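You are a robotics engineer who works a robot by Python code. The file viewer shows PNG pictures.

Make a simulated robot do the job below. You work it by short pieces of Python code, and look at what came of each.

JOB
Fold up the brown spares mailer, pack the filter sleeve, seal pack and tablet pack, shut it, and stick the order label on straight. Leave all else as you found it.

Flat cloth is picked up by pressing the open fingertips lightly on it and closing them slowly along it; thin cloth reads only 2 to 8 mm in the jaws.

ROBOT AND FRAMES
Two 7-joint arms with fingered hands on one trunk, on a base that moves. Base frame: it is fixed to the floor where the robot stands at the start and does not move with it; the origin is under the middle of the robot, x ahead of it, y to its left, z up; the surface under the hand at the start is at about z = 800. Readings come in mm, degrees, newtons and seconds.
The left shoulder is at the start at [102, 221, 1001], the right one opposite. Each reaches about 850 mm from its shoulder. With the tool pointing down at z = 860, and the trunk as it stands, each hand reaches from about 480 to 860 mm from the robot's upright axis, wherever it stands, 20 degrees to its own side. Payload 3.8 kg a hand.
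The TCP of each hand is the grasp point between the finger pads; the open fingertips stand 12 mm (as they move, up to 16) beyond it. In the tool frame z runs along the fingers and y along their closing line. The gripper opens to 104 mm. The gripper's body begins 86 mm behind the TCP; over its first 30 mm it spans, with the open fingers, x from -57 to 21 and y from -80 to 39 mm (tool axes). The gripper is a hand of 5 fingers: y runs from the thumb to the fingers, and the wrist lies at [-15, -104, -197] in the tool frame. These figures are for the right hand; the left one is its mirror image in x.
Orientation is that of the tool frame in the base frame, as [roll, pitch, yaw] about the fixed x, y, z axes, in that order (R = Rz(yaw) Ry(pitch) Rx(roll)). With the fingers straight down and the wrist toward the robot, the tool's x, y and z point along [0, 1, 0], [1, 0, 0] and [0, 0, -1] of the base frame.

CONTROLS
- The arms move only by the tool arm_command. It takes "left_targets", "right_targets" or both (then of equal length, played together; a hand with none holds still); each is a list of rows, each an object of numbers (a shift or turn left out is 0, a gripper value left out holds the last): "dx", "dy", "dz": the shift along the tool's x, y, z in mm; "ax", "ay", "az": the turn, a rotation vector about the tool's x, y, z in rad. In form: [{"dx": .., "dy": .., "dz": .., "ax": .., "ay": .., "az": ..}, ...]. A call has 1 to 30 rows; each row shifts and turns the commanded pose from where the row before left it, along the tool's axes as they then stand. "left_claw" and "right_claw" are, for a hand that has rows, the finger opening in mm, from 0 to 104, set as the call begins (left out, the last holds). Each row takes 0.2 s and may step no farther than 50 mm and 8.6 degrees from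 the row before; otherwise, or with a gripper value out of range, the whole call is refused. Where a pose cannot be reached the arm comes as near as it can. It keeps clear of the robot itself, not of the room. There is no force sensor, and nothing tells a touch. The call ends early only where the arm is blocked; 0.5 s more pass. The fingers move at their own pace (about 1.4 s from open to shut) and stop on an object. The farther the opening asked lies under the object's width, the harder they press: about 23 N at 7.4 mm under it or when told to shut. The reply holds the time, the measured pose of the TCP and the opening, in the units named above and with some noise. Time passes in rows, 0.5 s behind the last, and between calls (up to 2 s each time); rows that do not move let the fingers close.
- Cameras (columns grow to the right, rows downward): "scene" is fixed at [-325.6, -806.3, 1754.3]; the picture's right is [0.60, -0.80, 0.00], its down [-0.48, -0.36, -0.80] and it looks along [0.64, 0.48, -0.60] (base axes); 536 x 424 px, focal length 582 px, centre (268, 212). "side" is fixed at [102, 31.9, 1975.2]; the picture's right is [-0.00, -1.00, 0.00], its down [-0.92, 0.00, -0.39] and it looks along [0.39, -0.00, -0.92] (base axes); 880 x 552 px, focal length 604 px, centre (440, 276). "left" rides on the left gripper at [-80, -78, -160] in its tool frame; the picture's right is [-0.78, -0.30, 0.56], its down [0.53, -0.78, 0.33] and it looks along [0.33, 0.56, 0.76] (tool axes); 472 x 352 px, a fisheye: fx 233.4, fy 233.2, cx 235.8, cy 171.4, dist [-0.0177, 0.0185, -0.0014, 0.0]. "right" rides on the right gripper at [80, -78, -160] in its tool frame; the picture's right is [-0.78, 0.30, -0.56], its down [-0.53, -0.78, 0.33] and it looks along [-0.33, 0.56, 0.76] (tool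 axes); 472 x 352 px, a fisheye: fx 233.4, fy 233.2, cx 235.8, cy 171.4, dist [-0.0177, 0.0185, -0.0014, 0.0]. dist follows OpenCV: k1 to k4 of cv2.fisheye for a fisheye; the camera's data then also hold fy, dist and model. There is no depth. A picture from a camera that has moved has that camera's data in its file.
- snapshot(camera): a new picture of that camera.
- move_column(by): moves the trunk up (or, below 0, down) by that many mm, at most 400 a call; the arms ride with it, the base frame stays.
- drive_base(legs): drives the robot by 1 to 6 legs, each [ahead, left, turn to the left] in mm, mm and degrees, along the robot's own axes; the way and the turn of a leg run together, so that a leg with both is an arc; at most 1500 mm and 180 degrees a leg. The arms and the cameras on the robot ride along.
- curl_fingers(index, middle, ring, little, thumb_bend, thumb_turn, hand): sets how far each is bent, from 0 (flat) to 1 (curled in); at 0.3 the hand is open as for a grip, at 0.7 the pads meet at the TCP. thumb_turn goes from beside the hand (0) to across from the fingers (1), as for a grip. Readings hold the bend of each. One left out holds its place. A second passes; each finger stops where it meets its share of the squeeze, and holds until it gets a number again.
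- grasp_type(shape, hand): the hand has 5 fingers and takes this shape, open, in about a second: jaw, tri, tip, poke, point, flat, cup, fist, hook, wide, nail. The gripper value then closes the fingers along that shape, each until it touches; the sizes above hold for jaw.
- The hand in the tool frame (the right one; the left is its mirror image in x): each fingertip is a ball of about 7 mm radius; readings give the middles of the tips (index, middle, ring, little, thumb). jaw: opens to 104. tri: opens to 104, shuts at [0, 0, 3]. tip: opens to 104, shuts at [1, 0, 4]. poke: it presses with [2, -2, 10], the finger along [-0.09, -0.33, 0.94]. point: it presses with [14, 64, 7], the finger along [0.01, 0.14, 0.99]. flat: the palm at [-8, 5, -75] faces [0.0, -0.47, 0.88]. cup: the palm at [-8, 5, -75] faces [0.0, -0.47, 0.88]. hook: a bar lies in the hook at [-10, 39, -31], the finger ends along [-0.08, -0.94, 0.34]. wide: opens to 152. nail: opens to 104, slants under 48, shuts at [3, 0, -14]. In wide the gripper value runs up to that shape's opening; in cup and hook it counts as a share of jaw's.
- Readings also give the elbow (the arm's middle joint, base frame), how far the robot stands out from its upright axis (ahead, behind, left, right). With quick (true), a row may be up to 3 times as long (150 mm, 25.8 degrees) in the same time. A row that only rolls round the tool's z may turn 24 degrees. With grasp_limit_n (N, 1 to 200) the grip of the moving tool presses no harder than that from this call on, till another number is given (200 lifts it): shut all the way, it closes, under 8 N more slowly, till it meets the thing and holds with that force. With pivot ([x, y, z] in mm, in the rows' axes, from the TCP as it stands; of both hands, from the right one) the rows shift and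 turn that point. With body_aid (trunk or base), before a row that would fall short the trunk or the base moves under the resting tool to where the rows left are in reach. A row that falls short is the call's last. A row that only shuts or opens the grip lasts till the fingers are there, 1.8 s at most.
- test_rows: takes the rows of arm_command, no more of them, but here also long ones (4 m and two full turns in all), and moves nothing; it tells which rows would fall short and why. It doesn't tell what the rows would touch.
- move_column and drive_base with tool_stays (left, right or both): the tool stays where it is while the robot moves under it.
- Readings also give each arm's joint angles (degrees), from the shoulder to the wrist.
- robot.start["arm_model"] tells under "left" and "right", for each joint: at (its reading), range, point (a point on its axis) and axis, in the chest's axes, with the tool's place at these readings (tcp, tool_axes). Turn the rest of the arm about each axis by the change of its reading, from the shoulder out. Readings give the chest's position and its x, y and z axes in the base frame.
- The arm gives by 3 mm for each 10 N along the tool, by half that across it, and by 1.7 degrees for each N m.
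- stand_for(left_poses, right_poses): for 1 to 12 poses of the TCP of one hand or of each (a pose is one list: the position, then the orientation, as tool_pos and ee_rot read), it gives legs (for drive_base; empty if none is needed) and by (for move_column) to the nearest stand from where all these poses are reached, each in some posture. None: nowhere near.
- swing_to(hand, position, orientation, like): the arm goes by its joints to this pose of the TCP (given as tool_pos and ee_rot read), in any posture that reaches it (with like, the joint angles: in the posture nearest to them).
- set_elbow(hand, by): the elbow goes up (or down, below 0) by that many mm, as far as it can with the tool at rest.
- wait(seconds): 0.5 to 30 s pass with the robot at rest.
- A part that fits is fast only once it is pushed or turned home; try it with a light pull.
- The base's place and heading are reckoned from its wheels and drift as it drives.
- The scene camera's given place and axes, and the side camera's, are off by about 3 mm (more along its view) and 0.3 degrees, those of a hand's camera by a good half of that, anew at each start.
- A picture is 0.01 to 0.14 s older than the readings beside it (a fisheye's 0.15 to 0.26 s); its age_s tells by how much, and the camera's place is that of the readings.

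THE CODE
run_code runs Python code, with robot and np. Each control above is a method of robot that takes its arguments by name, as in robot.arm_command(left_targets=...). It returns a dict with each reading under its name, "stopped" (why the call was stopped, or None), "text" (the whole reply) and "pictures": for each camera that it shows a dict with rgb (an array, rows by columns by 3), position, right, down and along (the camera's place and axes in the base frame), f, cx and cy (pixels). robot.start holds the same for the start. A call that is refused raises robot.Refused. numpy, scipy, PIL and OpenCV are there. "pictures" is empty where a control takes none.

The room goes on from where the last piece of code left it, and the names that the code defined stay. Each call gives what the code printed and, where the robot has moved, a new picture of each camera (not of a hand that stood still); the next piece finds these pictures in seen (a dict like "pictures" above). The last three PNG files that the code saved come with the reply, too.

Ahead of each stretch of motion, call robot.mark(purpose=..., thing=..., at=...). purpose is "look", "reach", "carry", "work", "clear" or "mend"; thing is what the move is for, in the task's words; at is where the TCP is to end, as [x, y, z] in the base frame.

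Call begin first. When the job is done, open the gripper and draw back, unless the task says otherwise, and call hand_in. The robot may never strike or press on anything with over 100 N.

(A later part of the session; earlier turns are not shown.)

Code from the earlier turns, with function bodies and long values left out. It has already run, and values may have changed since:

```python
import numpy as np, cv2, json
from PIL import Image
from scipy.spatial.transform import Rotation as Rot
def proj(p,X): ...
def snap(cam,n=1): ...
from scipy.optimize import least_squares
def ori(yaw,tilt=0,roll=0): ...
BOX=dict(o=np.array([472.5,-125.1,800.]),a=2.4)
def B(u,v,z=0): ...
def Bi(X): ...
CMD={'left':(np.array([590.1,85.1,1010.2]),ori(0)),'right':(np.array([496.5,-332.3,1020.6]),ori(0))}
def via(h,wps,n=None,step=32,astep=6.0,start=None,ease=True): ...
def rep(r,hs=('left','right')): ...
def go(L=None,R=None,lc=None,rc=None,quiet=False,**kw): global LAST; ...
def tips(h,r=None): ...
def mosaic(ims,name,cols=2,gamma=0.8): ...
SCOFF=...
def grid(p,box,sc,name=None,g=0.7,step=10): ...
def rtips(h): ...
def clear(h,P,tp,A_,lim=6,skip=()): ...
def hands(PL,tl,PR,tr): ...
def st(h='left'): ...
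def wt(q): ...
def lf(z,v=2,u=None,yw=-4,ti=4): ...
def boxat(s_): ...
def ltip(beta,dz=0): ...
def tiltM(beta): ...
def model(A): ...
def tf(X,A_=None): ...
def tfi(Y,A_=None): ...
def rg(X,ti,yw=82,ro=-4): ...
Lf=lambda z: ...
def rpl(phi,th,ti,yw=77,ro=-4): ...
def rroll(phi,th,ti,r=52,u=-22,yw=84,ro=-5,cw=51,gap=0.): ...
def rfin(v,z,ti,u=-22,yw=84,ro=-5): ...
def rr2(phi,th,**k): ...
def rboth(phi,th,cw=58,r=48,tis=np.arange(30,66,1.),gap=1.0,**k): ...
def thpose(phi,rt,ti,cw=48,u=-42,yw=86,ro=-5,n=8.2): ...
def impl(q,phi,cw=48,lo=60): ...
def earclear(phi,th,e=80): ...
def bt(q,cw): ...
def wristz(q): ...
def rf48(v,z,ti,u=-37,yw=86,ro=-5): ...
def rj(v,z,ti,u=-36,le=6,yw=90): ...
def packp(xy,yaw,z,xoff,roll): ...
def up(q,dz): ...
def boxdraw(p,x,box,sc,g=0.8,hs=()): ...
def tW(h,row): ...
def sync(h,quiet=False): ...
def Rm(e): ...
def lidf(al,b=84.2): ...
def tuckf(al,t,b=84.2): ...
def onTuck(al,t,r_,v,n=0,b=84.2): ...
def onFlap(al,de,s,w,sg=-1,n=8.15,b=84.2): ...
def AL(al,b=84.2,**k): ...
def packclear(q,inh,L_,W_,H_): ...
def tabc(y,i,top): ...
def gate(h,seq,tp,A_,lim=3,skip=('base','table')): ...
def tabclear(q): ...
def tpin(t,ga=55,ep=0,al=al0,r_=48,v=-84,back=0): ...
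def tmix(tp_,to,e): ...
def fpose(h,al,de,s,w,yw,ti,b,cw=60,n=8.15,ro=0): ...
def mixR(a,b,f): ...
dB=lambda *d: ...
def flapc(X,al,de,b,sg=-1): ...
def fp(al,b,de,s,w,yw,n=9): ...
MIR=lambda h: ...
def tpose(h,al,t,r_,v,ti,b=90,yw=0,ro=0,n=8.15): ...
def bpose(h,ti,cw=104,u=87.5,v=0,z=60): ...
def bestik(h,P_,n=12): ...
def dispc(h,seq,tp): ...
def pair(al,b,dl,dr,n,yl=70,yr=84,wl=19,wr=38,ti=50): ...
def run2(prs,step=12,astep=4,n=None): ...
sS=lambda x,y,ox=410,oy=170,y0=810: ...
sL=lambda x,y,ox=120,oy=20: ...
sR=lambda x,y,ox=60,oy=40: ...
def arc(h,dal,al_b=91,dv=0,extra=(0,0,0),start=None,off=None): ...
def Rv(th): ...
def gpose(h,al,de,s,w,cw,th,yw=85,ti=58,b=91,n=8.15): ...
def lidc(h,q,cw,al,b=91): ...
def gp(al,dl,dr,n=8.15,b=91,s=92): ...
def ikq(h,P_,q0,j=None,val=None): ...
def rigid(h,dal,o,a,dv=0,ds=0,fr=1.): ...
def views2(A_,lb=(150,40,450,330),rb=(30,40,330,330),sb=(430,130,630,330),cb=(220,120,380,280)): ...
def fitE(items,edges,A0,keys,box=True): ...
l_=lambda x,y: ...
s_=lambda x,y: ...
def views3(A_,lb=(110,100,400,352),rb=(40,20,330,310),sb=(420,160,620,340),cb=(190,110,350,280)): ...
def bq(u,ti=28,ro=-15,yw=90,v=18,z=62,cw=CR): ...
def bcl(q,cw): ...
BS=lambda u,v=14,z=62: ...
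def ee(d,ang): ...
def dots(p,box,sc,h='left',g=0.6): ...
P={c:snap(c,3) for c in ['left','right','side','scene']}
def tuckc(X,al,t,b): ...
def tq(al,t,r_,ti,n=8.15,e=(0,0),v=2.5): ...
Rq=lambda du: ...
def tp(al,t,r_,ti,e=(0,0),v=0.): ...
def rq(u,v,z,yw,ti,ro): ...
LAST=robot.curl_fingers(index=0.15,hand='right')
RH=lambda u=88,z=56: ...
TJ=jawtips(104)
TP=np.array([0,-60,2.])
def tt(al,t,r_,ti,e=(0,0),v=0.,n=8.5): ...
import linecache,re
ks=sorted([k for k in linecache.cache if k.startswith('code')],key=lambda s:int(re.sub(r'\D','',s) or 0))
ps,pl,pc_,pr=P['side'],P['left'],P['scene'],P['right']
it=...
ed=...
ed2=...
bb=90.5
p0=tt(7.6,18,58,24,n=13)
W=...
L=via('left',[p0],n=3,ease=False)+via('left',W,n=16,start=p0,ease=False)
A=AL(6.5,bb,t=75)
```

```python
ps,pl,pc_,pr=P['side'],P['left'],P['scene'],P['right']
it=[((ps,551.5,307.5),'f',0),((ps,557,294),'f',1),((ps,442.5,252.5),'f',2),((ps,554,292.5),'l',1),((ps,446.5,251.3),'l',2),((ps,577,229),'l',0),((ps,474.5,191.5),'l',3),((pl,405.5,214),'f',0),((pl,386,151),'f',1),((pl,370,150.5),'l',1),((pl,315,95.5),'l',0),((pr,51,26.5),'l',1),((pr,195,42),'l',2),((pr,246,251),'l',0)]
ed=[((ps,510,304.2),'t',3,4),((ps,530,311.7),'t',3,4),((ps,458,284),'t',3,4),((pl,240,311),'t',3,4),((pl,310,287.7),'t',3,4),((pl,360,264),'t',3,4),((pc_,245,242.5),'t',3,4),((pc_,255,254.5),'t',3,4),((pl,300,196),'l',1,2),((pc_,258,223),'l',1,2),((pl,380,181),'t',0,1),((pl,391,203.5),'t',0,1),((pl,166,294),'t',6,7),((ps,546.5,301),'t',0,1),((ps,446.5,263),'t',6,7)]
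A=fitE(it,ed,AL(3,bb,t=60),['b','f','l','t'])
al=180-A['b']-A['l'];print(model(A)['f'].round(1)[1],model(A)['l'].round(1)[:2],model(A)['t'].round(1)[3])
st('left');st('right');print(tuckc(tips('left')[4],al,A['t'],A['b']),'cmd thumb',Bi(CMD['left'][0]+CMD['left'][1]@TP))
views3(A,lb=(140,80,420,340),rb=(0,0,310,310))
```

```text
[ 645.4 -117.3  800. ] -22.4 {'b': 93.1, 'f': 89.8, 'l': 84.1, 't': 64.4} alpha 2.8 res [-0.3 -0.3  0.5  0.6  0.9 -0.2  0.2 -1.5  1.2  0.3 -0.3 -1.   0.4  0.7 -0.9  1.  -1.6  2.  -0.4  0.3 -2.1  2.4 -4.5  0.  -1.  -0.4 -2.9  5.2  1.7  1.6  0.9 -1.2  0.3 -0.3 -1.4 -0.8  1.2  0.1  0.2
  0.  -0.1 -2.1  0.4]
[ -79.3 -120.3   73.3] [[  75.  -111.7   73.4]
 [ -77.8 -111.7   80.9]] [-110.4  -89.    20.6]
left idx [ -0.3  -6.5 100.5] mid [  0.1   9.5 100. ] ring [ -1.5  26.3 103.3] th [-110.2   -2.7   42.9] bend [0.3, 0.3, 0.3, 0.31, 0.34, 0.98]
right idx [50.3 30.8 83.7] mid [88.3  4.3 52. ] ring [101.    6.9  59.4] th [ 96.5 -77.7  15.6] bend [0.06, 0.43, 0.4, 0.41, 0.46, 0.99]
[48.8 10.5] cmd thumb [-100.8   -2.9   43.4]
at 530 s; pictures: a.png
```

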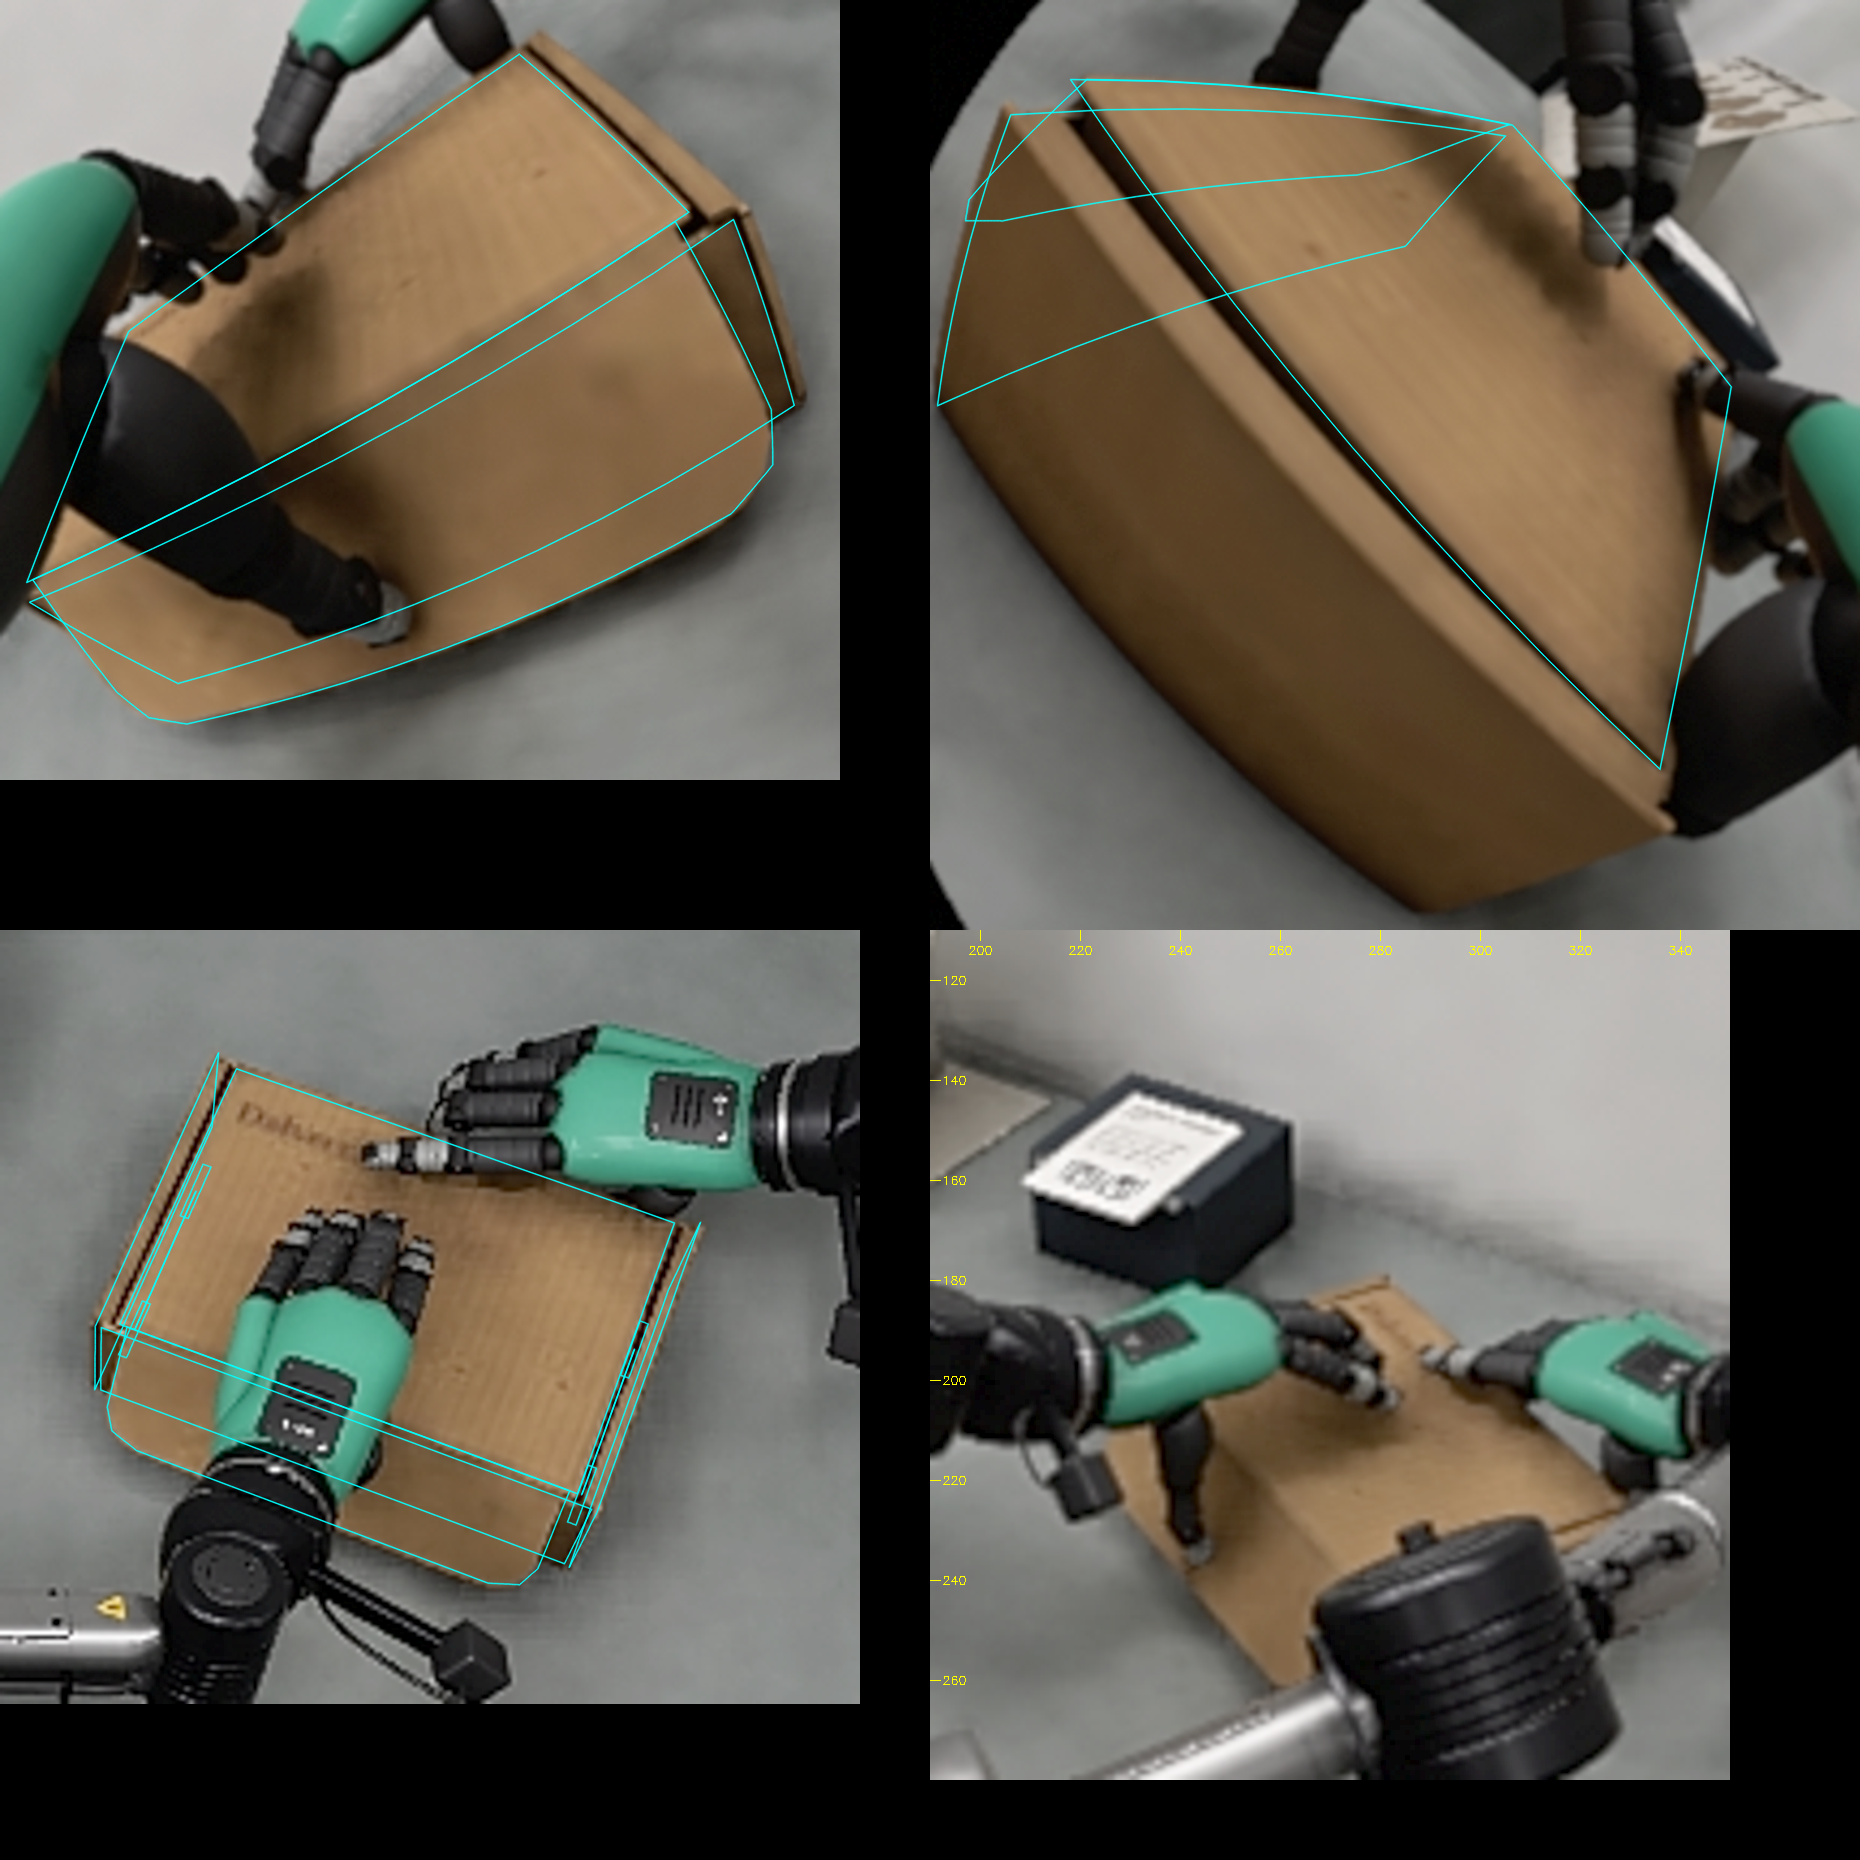

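```python
bb=93.
R0=CMD['right'];Rz_=lambda dz,du=0:(R0[0]+dB(du,0,dz),R0[1])
T_=lambda al,t,e,r_=49,ti=30,ang=0:tt(al,t,r_,ti,ee(e,ang),v=-2.5,n=10.5)
prs=[(T_(3.5,72,11.5),Rz_(0.5)),(T_(5,79,13),Rz_(2)),(T_(10,82,13),Rz_(7)),(T_(16,86,13),Rz_(11)),(T_(22,91,14),Rz_(14))]
L,R=run2(prs,n=17)
print([Bi(p[0]+p[1]@TP).round(0).tolist() for p in L],min(hands(l,TJ,r_,rtips('right')) for l,r_ in zip(L,R)))
robot.mark(purpose='work',thing='tuck flap of the mailer',at=[float(x) for x in L[-1][0]])
go(L=L,R=R);st('left');st('right');print(rtips('left')[4],rtips('right')[:2])
for c in ['left','right','side','scene']: P[c]=snap(c,1)
A=AL(22,bb,t=91);A['f']=86;views3(A,lb=(140,80,420,340),rb=(0,0,310,310))
```

```text
Traceback (most recent call last):
  File "code390", line 4, in <lambda>
    T_=lambda al,t,e,r_=49,ti=30,ang=0:tt(al,t,r_,ti,ee(e,ang),v=-2.5,n=10.5)
                                       ~~^^^^^^^^^^^^^^^^^^^^^^^^^^^^^^^^^^^^
  File "code381", line 4, in tt
    def tt(al,t,r_,ti,e=(0,0),v=0.,n=8.5): return at(onTuck(al,t,r_,v,n,bb)+dB(e[0],0,e[1]),BO(0,ti),TP)
                                                                                            ~~^^^^^^
  File "code7", line 5, in BO
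    def BO(yaw,tilt=0,roll=0): return ori(yaw+BOX['a'],tilt,roll)
                                      ~~~^^^^^^^^^^^^^^^^^^^^^^^^
  File "code6", line 7, in ori
    def ori(yaw,tilt=0,roll=0): return Rz(yaw)@R0@Rx(-tilt)@Ry(roll)
                                       ~~~~~~~^~~
ValueError: setting an array element with a sequence. The requested array has an inhomogeneous shape after 2 dimensions. The detected shape was (2, 3) + inhomogeneous part.
at 530 s; pictures: none, as the robot has not moved
```

```python
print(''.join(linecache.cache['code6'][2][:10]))
RB=R0;R0=np.array([[0,1,0],[1,0,0],[0,0,-1.]])
print(np.degrees(Rot.from_matrix(ori(-20.8,30)@CMD['left'][1].T).as_rotvec()))
# names defined early that recent pieces may have shadowed
import ast
early={}
for k in ks:
    n=int(re.sub(r'\D','',k))
    try: tr=ast.parse(''.join(linecache.cache[k][2]))
    except Exception: continue
    for nd in tr.body:
        if isinstance(nd,ast.FunctionDef): early.setdefault(nd.name,[]).append(n)
print({k:v for k,v in early.items() if not callable(globals().get(k))},{k:v for k,v in early.items() if v[-1]>=360 and len(v)>1})
```

```text
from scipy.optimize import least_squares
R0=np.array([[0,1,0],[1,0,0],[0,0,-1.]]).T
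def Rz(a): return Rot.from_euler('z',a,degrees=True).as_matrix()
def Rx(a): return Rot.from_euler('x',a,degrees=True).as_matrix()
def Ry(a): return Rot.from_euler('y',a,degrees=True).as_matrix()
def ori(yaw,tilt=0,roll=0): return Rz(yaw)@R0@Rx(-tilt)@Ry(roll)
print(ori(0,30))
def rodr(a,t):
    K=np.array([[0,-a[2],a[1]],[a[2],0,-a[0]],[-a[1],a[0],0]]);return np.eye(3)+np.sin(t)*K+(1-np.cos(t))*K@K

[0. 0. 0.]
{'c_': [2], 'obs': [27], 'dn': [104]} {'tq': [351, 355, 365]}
at 530 s; pictures: none, as the robot has not moved
```

```python
RB=CMD['right'];Rz_=lambda dz,du=0:(RB[0]+dB(du,0,dz),RB[1])
prs=[(T_(3.5,72,11.5),Rz_(0.5)),(T_(5,79,13),Rz_(2)),(T_(10,82,13),Rz_(7)),(T_(16,86,13),Rz_(11)),(T_(22,91,14),Rz_(14))]
L,R=run2(prs,n=17)
print([Bi(p[0]+p[1]@TP).round(0).tolist() for p in L],min(hands(l,TJ,r_,rtips('right')) for l,r_ in zip(L,R)))
robot.mark(purpose='work',thing='tuck flap of the mailer',at=[float(x) for x in L[-1][0]])
go(L=L,R=R);st('left');st('right');print(rtips('left')[4],rtips('right')[:2])
for c in ['left','right','side','scene']: P[c]=snap(c,1)
A=AL(22,bb,t=91);A['f']=86;views3(A,lb=(140,80,420,340),rb=(0,0,310,310))
```

```text
[[-98.0, -3.0, 42.0], [-96.0, -3.0, 41.0], [-93.0, -3.0, 41.0], [-89.0, -3.0, 42.0], [-88.0, -2.0, 43.0], [-88.0, -3.0, 47.0], [-88.0, -2.0, 52.0], [-88.0, -2.0, 57.0], [-87.0, -2.0, 62.0], [-87.0, -2.0, 66.0], [-86.0, -2.0, 71.0], [-85.0, -3.0, 75.0], [-84.0, -3.0, 78.0], [-83.0, -2.0, 81.0], [-82.0, -2.0, 84.0], [-81.0, -2.0, 86.0], [-80.0, -3.0, 89.0]] 20.0
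t 534.7 stopped: None
  left box [-31.5  -2.6 119.8] err [-2.2  0.8 -0.7] rot err [ 0.3  0.6 -0. ] w 94.2 q [ 125   20 -100  105   36  -59   85] elb [ 377  294 1078]
  right box [ 84.  -37.1  49. ] err [ 1.9 -2.3 -0.5] rot err [ 0.   0.4 -0.5] w 122.7 q [-54 146  45  52  10  63  77] elb [ 346 -365 1062]
left idx [ 21.1  -7.9 146.2] mid [ 21.9   8.1 145.6] ring [ 20.8  24.9 148.9] th [-86.3  -2.9  88.9] bend [0.3, 0.3, 0.3, 0.31, 0.38, 0.97]
right idx [49.4 30.8 99.1] mid [88.4  4.3 64.5] ring [100.7   8.4  71.3] th [ 95.1 -76.7  27.8] bend [0.05, 0.43, 0.4, 0.41, 0.45, 0.99]
[  0.4 -62.9   0.1] [[ 14.3  88.3 -17.9]
 [-14.   42.    3.8]]
Traceback (most recent call last):
  File "code157", line 7, in _m2
    O=_mm(A);O['slotRc']=np.array([[-42,-117,0],[42,-117,0],[42,-117.1,0.]]);O['slotLc']=O['slotRc']*[1,-1,1];return O
  File "code62", line 4, in model
    O=_model(A)
  File "code22", line 10, in model
    F=hinge((-79,0,0),(0,1,0),g('f'));K=hinge((79,0,0),(0,-1,0),g('b'))
  File "code22", line 5, in hinge
    R=rodr(np.array(axis,float),np.radians(a));p=np.array(pt_,float);return T_(R,p-R@p)
                                                                            ~~^^^^^^^^^
TypeError: <lambda>() missing 1 required positional argument: 'e'
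at 536 s; pictures: scene, right, left, side
```

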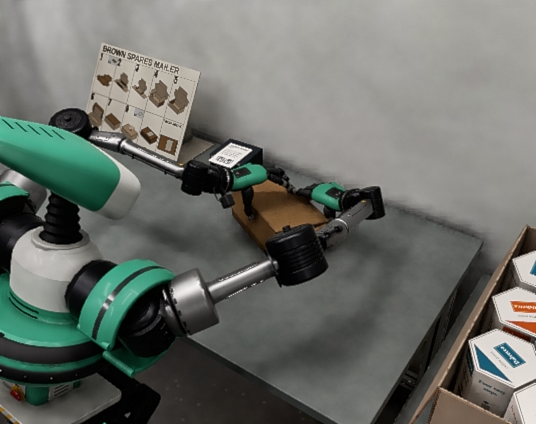

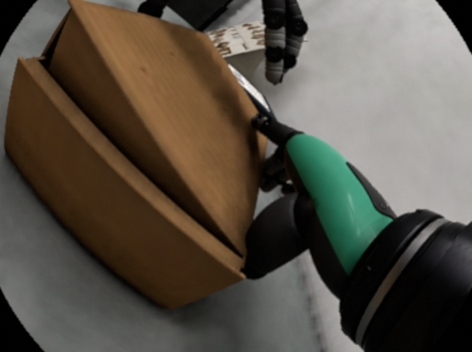

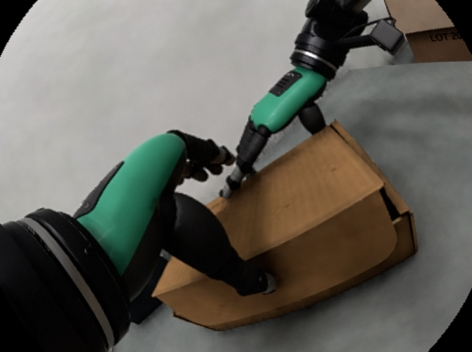

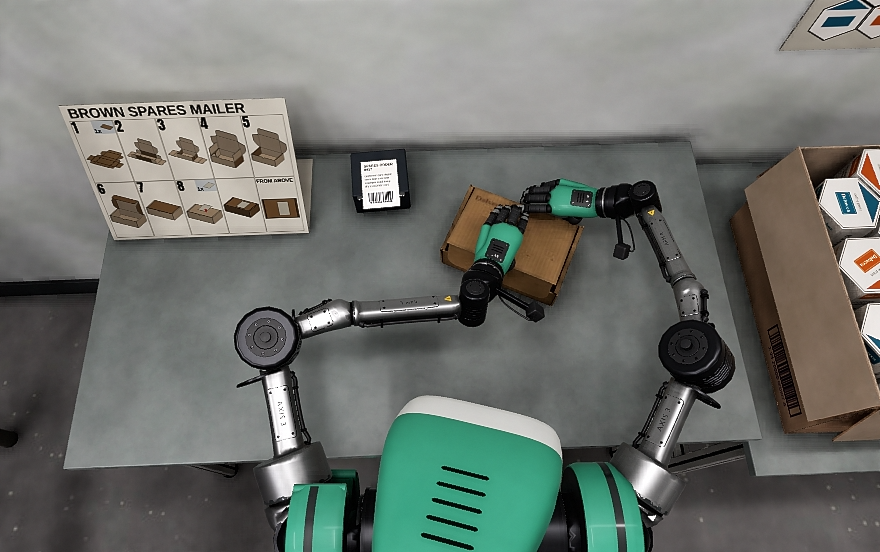

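```python
def T_(R=np.eye(3),t=(0,0,0)):
    M=np.eye(4);M[:3,:3]=R;M[:3,3]=t;return M
for c in ['left','right','side','scene']: P[c]=snap(c,2)
mosaic([grid(P['side'],(430,175,600,315),5.5,step=10),grid(P['left'],(140,100,425,345),3.3,step=10),grid(P['scene'],(205,155,345,265),6.5,step=10),grid(P['right'],(0,0,300,330),2.6,step=20)],'a.png',gamma=0.85)
views3(A,lb=(140,80,420,340),rb=(0,0,310,310));Image.open('a.png').save('b.png')
mosaic([grid(P['side'],(430,175,600,315),5.5,step=10),grid(P['left'],(140,100,425,345),3.3,step=10),grid(P['scene'],(205,155,345,265),6.5,step=10),grid(P['right'],(0,0,300,330),2.6,step=20)],'a.png',gamma=0.85)
```

```text
at 540 s; pictures: b.png, a.png
```

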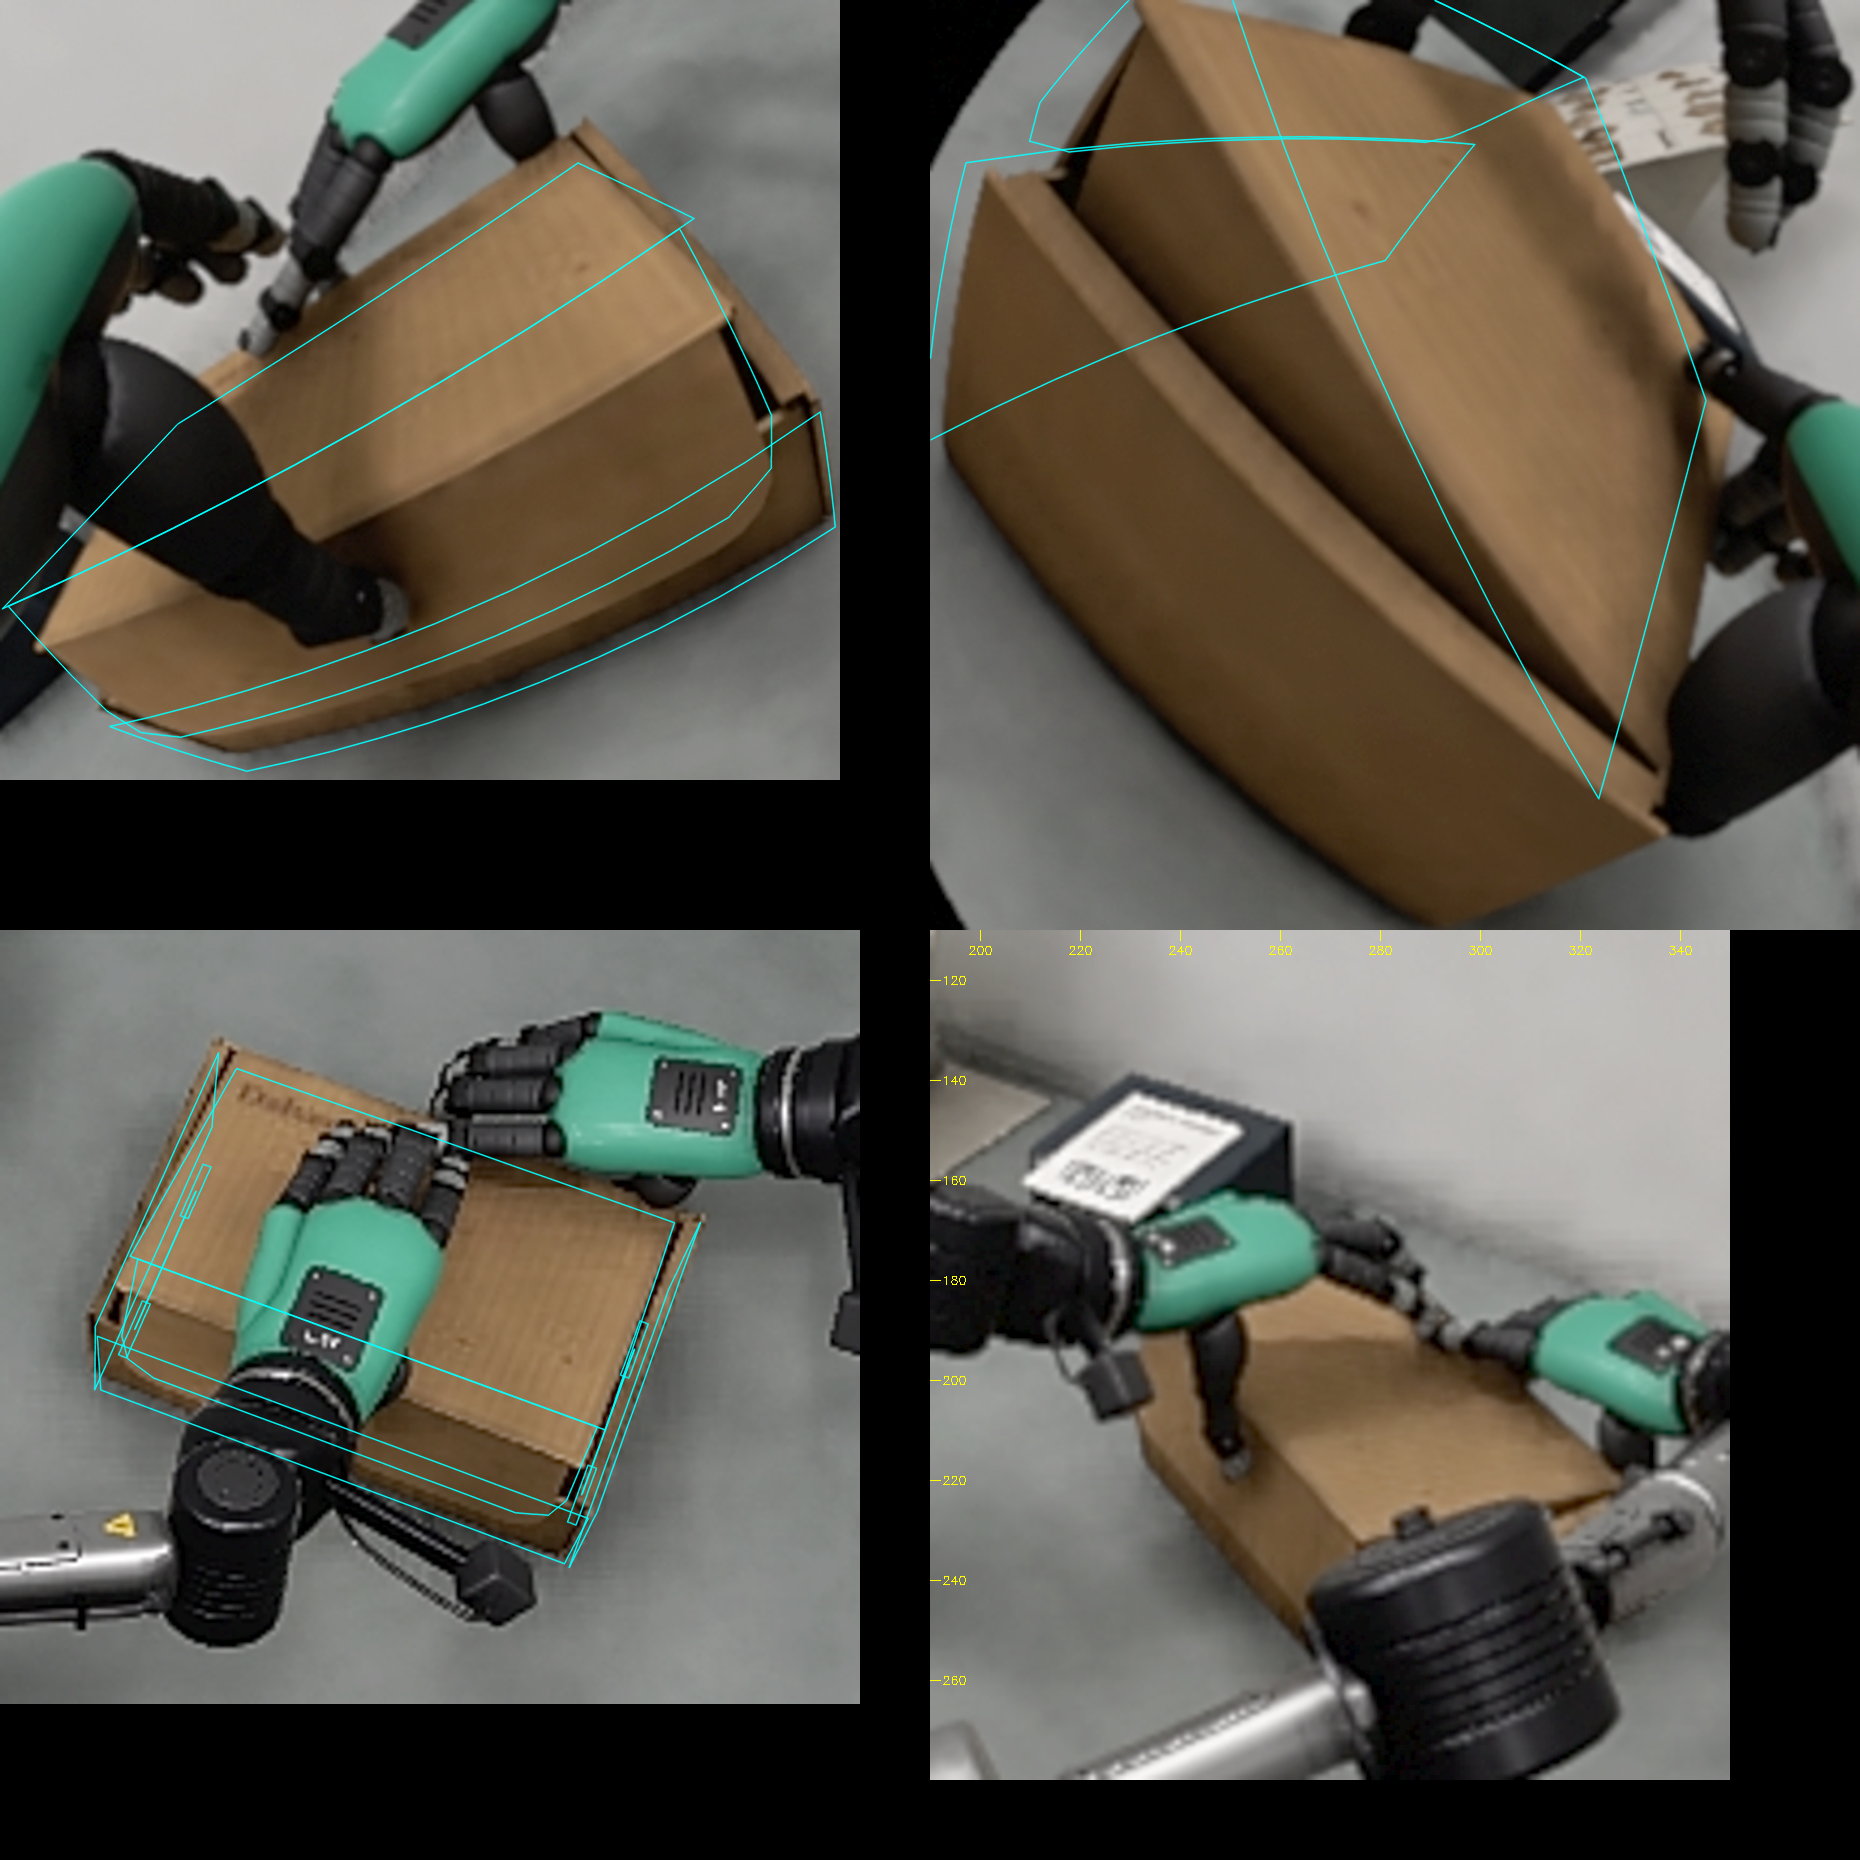

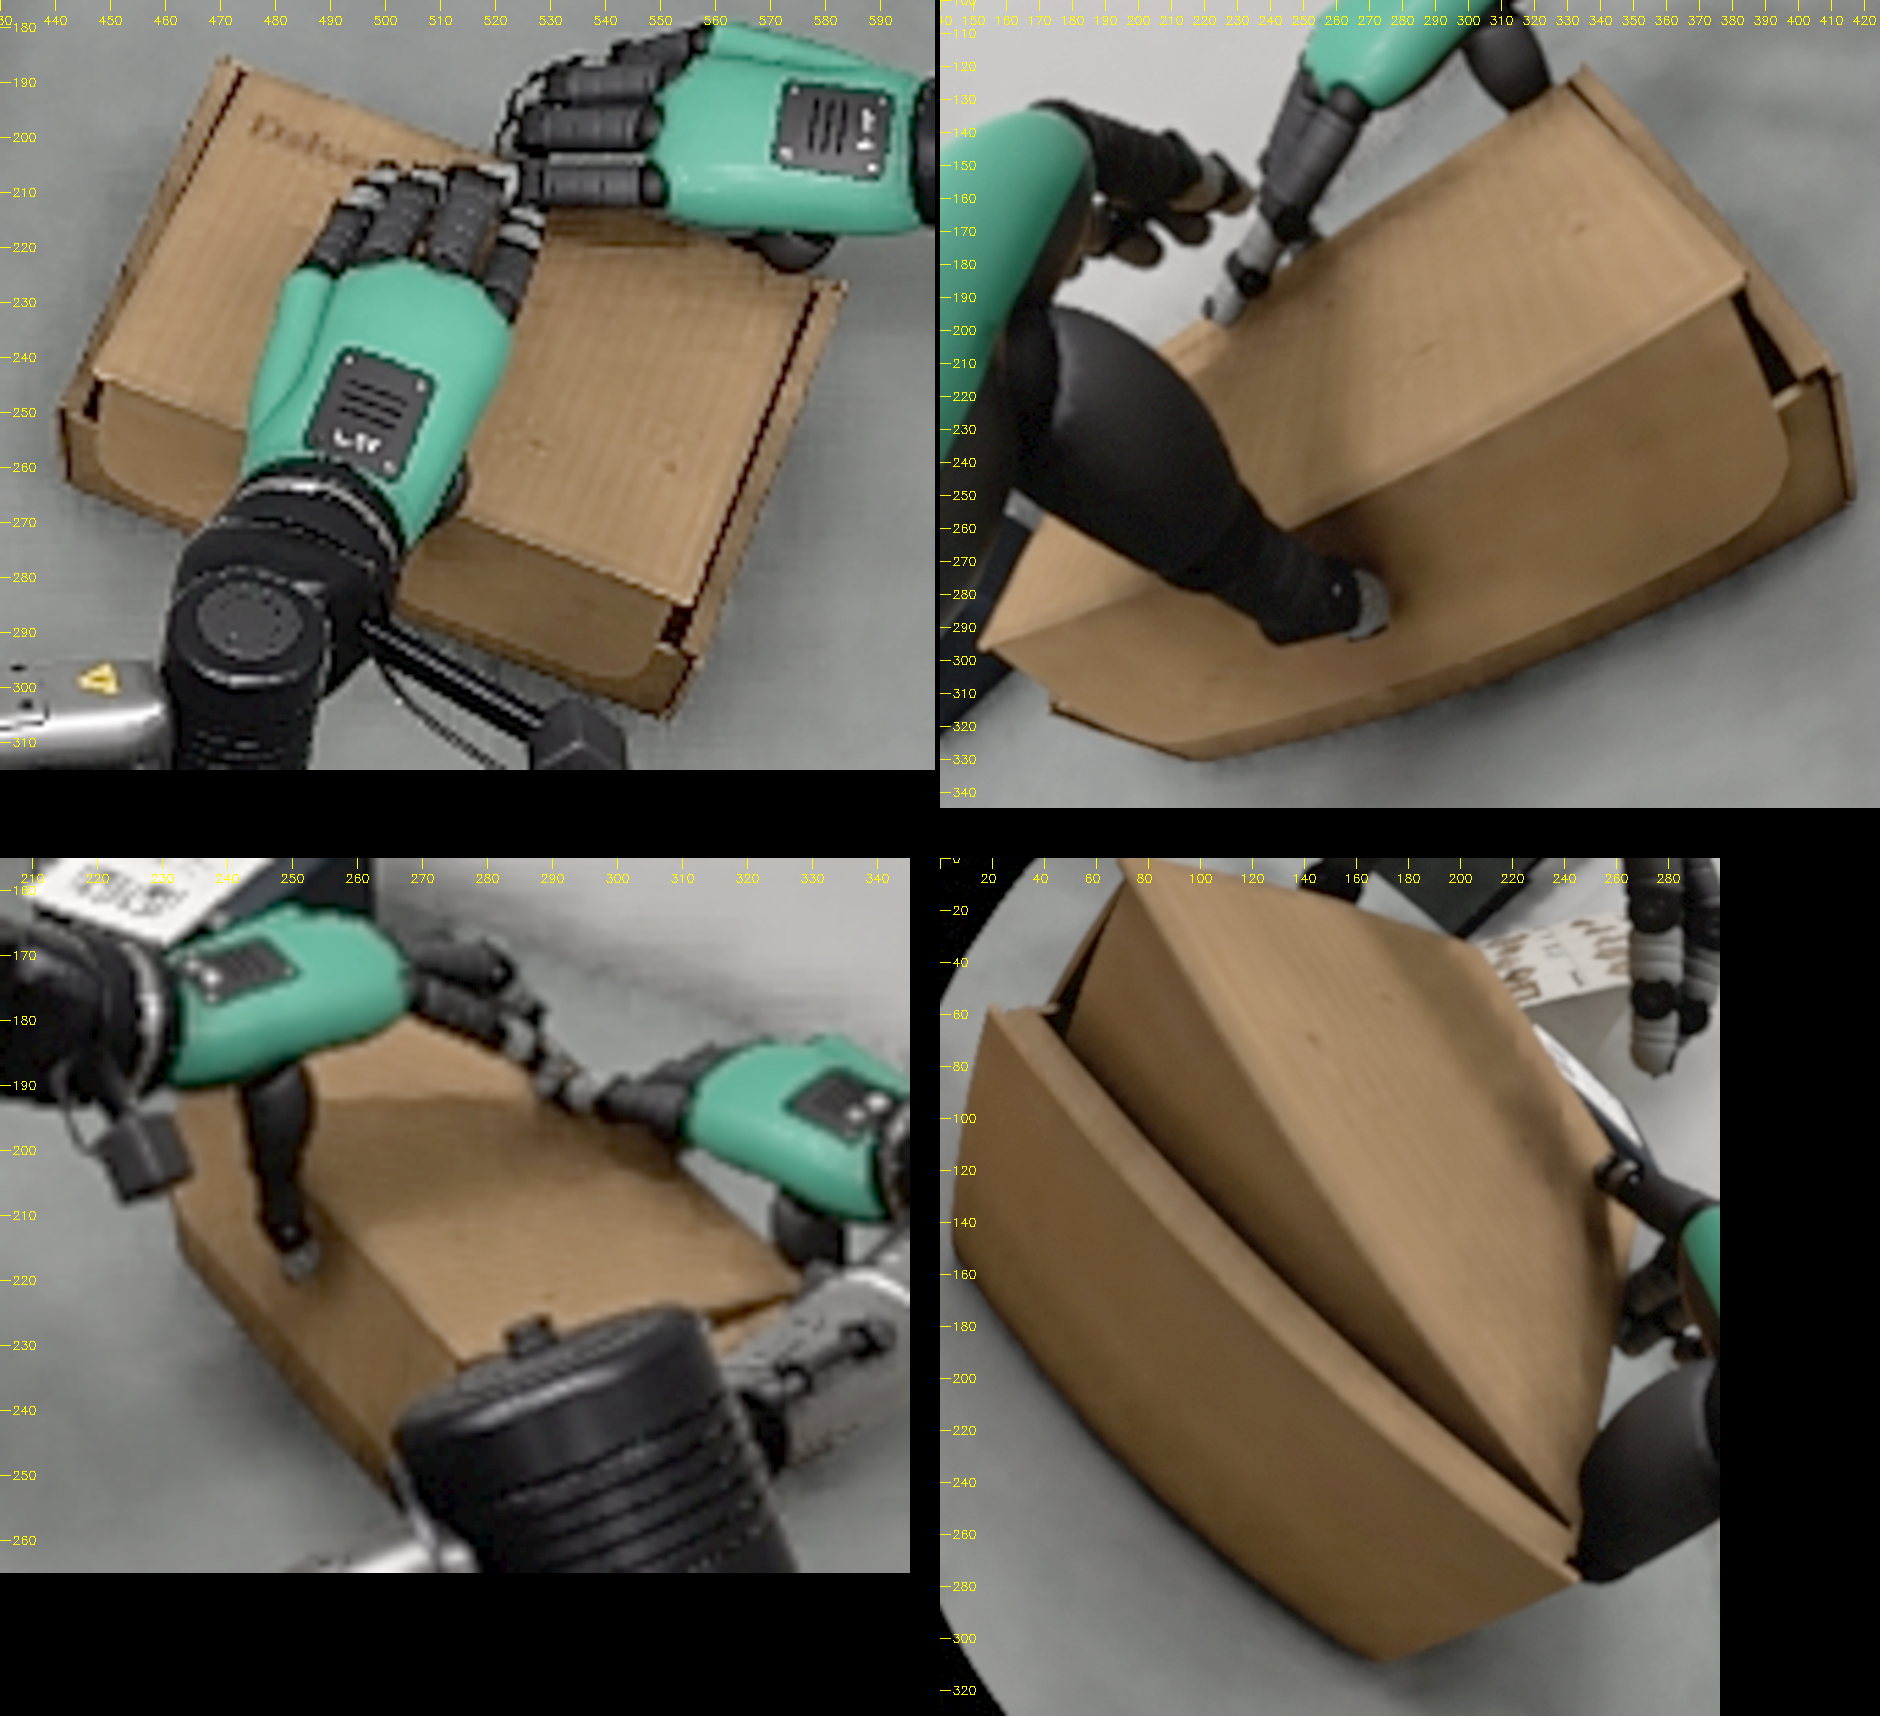

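```python
def fitZ(items,edges,A0,keys):
    o0=BOX['o'].copy();a0=BOX['a']
    def res(x):
        BOX['o']=np.array([x[0],x[1],x[3]]);BOX['a']=x[2]
        A_=dict(A0);A_.update(dict(zip(keys,x[4:])));M=model(A_);off=lambda p:(SCOFF if 580<p['f']<590 else 0)
        r=[proj(p,B(*M[k][i]))[0]-off(p)-[u,v] for (p,u,v),k,i in items]
        for (p,u,v),k,i,j in edges:
            U=proj(p,np.array([B(*q) for q in np.linspace(M[k][i],M[k][j],25)]))-off(p);d=np.linalg.norm(U-[u,v],axis=1);m=min(max(d.argmin(),1),23);T=U[m+1]-U[m-1];T/=np.linalg.norm(T)
            r.append([1.5*((U[m]-[u,v])@[-T[1],T[0]])])
        return np.concatenate(r)
    s=least_squares(res,[o0[0],o0[1],a0,o0[2]]+[A0.get(k,0) for k in keys],loss='soft_l1');res(s.x)
    A_=dict(A0);A_.update({k:round(float(v),1) for k,v in zip(keys,s.x[4:])});print(BOX['o'].round(1),round(BOX['a'],1),{k:A_[k] for k in keys},'alpha',round(180-A_['b']-A_['l'],1),'res',s.fun.round(1));return A_
ps,pl,pc_,pr=P['side'],P['left'],P['scene'],P['right']
it=[((ps,550.5,305),'f',0),((ps,556,293.5),'f',1),((ps,441.3,250),'f',2),((ps,442.5,262.5),'f',3),((ps,555.5,285.3),'l',1),((ps,447,242.5),'l',2),((ps,577.3,226.7),'l',0),((ps,474.5,188),'l',3),((pl,415,252),'f',0),((pl,409.5,213),'f',1),((pl,174,316),'f',2),((pl,215,330.5),'f',3),((pl,384,184),'l',1),((pl,151.5,296),'l',2),((pl,330,125),'l',0),((pr,71,0),'l',1),((pr,203,32),'l',2),((pr,243,254),'l',0),((pr,19,58),'f',1),((pr,5,143),'f',0),((pc_,232.5,214),'f',3)]
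ed=[((ps,515,289.3),'t',3,4),((ps,533,296),'t',3,4),((pl,240,320.5),'t',3,4),((pl,310,297),'t',3,4),((pl,360,272),'t',3,4),((pl,300,232),'l',1,2),((pc_,262,217.5),'l',1,2),((pl,387,209),'t',0,1),((pl,394,226),'t',0,1),((pl,168,308),'t',6,7),((pr,55,29),'t',0,1),((pc_,248,233.5),'f',0,3),((pl,320,301),'f',0,3)]
A0_=AL(13,bb,t=85);A0_['f']=89;BOX['o'][2]=808
A=fitZ(it,ed,A0_,['b','f','l','t','tp'])
M=model(A);print('f',M['f'].round(1)[:2],'l',M['l'].round(1)[:2],'t',M['t'].round(1)[3],'b',M['b'][0].round(1))
st('left');st('right')
X=tips('left')[4];C=M['l'][1]*[1,0,1];et=(M['t'][3]*[1,0,1]-C);et/=np.linalg.norm(et);print('r,n',(X-C)@et,(X-C)@np.array([et[2],0,-et[0]]))
views3(A,lb=(140,90,420,350),rb=(0,0,310,310))
```

```text
[ 651.4 -116.9  813.6] -22.8 {'b': 92.0, 'f': 90.2, 'l': 74.5, 't': 90.1, 'tp': -4.0} alpha 13.5 res [ 0.1 -0.7  0.1  0.   1.   0.4  0.6  0.7  0.4 -2.2  0.2 -0.2 -0.  -2.3  0.2 -0.4 -1.9  0.6 -3.7  0.2 -0.4  0.2  4.   1.7 -2.1 -0.5  0.6  1.6 -3.9  1.8 -5.  -3.1  2.4  0.7  0.1  1.1  2.6 -3.5 -0.2
  5.   0.3  2.4  1.7  1.5  0.   0.3 -2.2 -1.7  2.4  0.1  0.4  0.9  5.9 -0.  -0.2]
f [[ -78.8 -120.3  -11.1]
 [ -83.6 -120.3   62. ]] l [[  71.2 -111.7   73. ]
 [ -79.7 -111.7   98.3]] t [-90.9 -89.   30.7] b [  78.8 -120.3   -0.1]
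left idx [ 15.8 -10.4 132.6] mid [ 16.4   5.6 132. ] ring [ 15.2  22.4 135.3] th [-91.7  -6.3  75.3] bend [0.3, 0.3, 0.3, 0.31, 0.38, 0.97]
right idx [43.8 28.5 85.5] mid [82.9  2.3 50.9] ring [95.3  6.5 57.7] th [ 90.3 -78.5  14.2] bend [0.05, 0.43, 0.4, 0.41, 0.45, 0.99]
r,n 24.573130938590626 8.03283865015075
at 540 s; pictures: a.png
```

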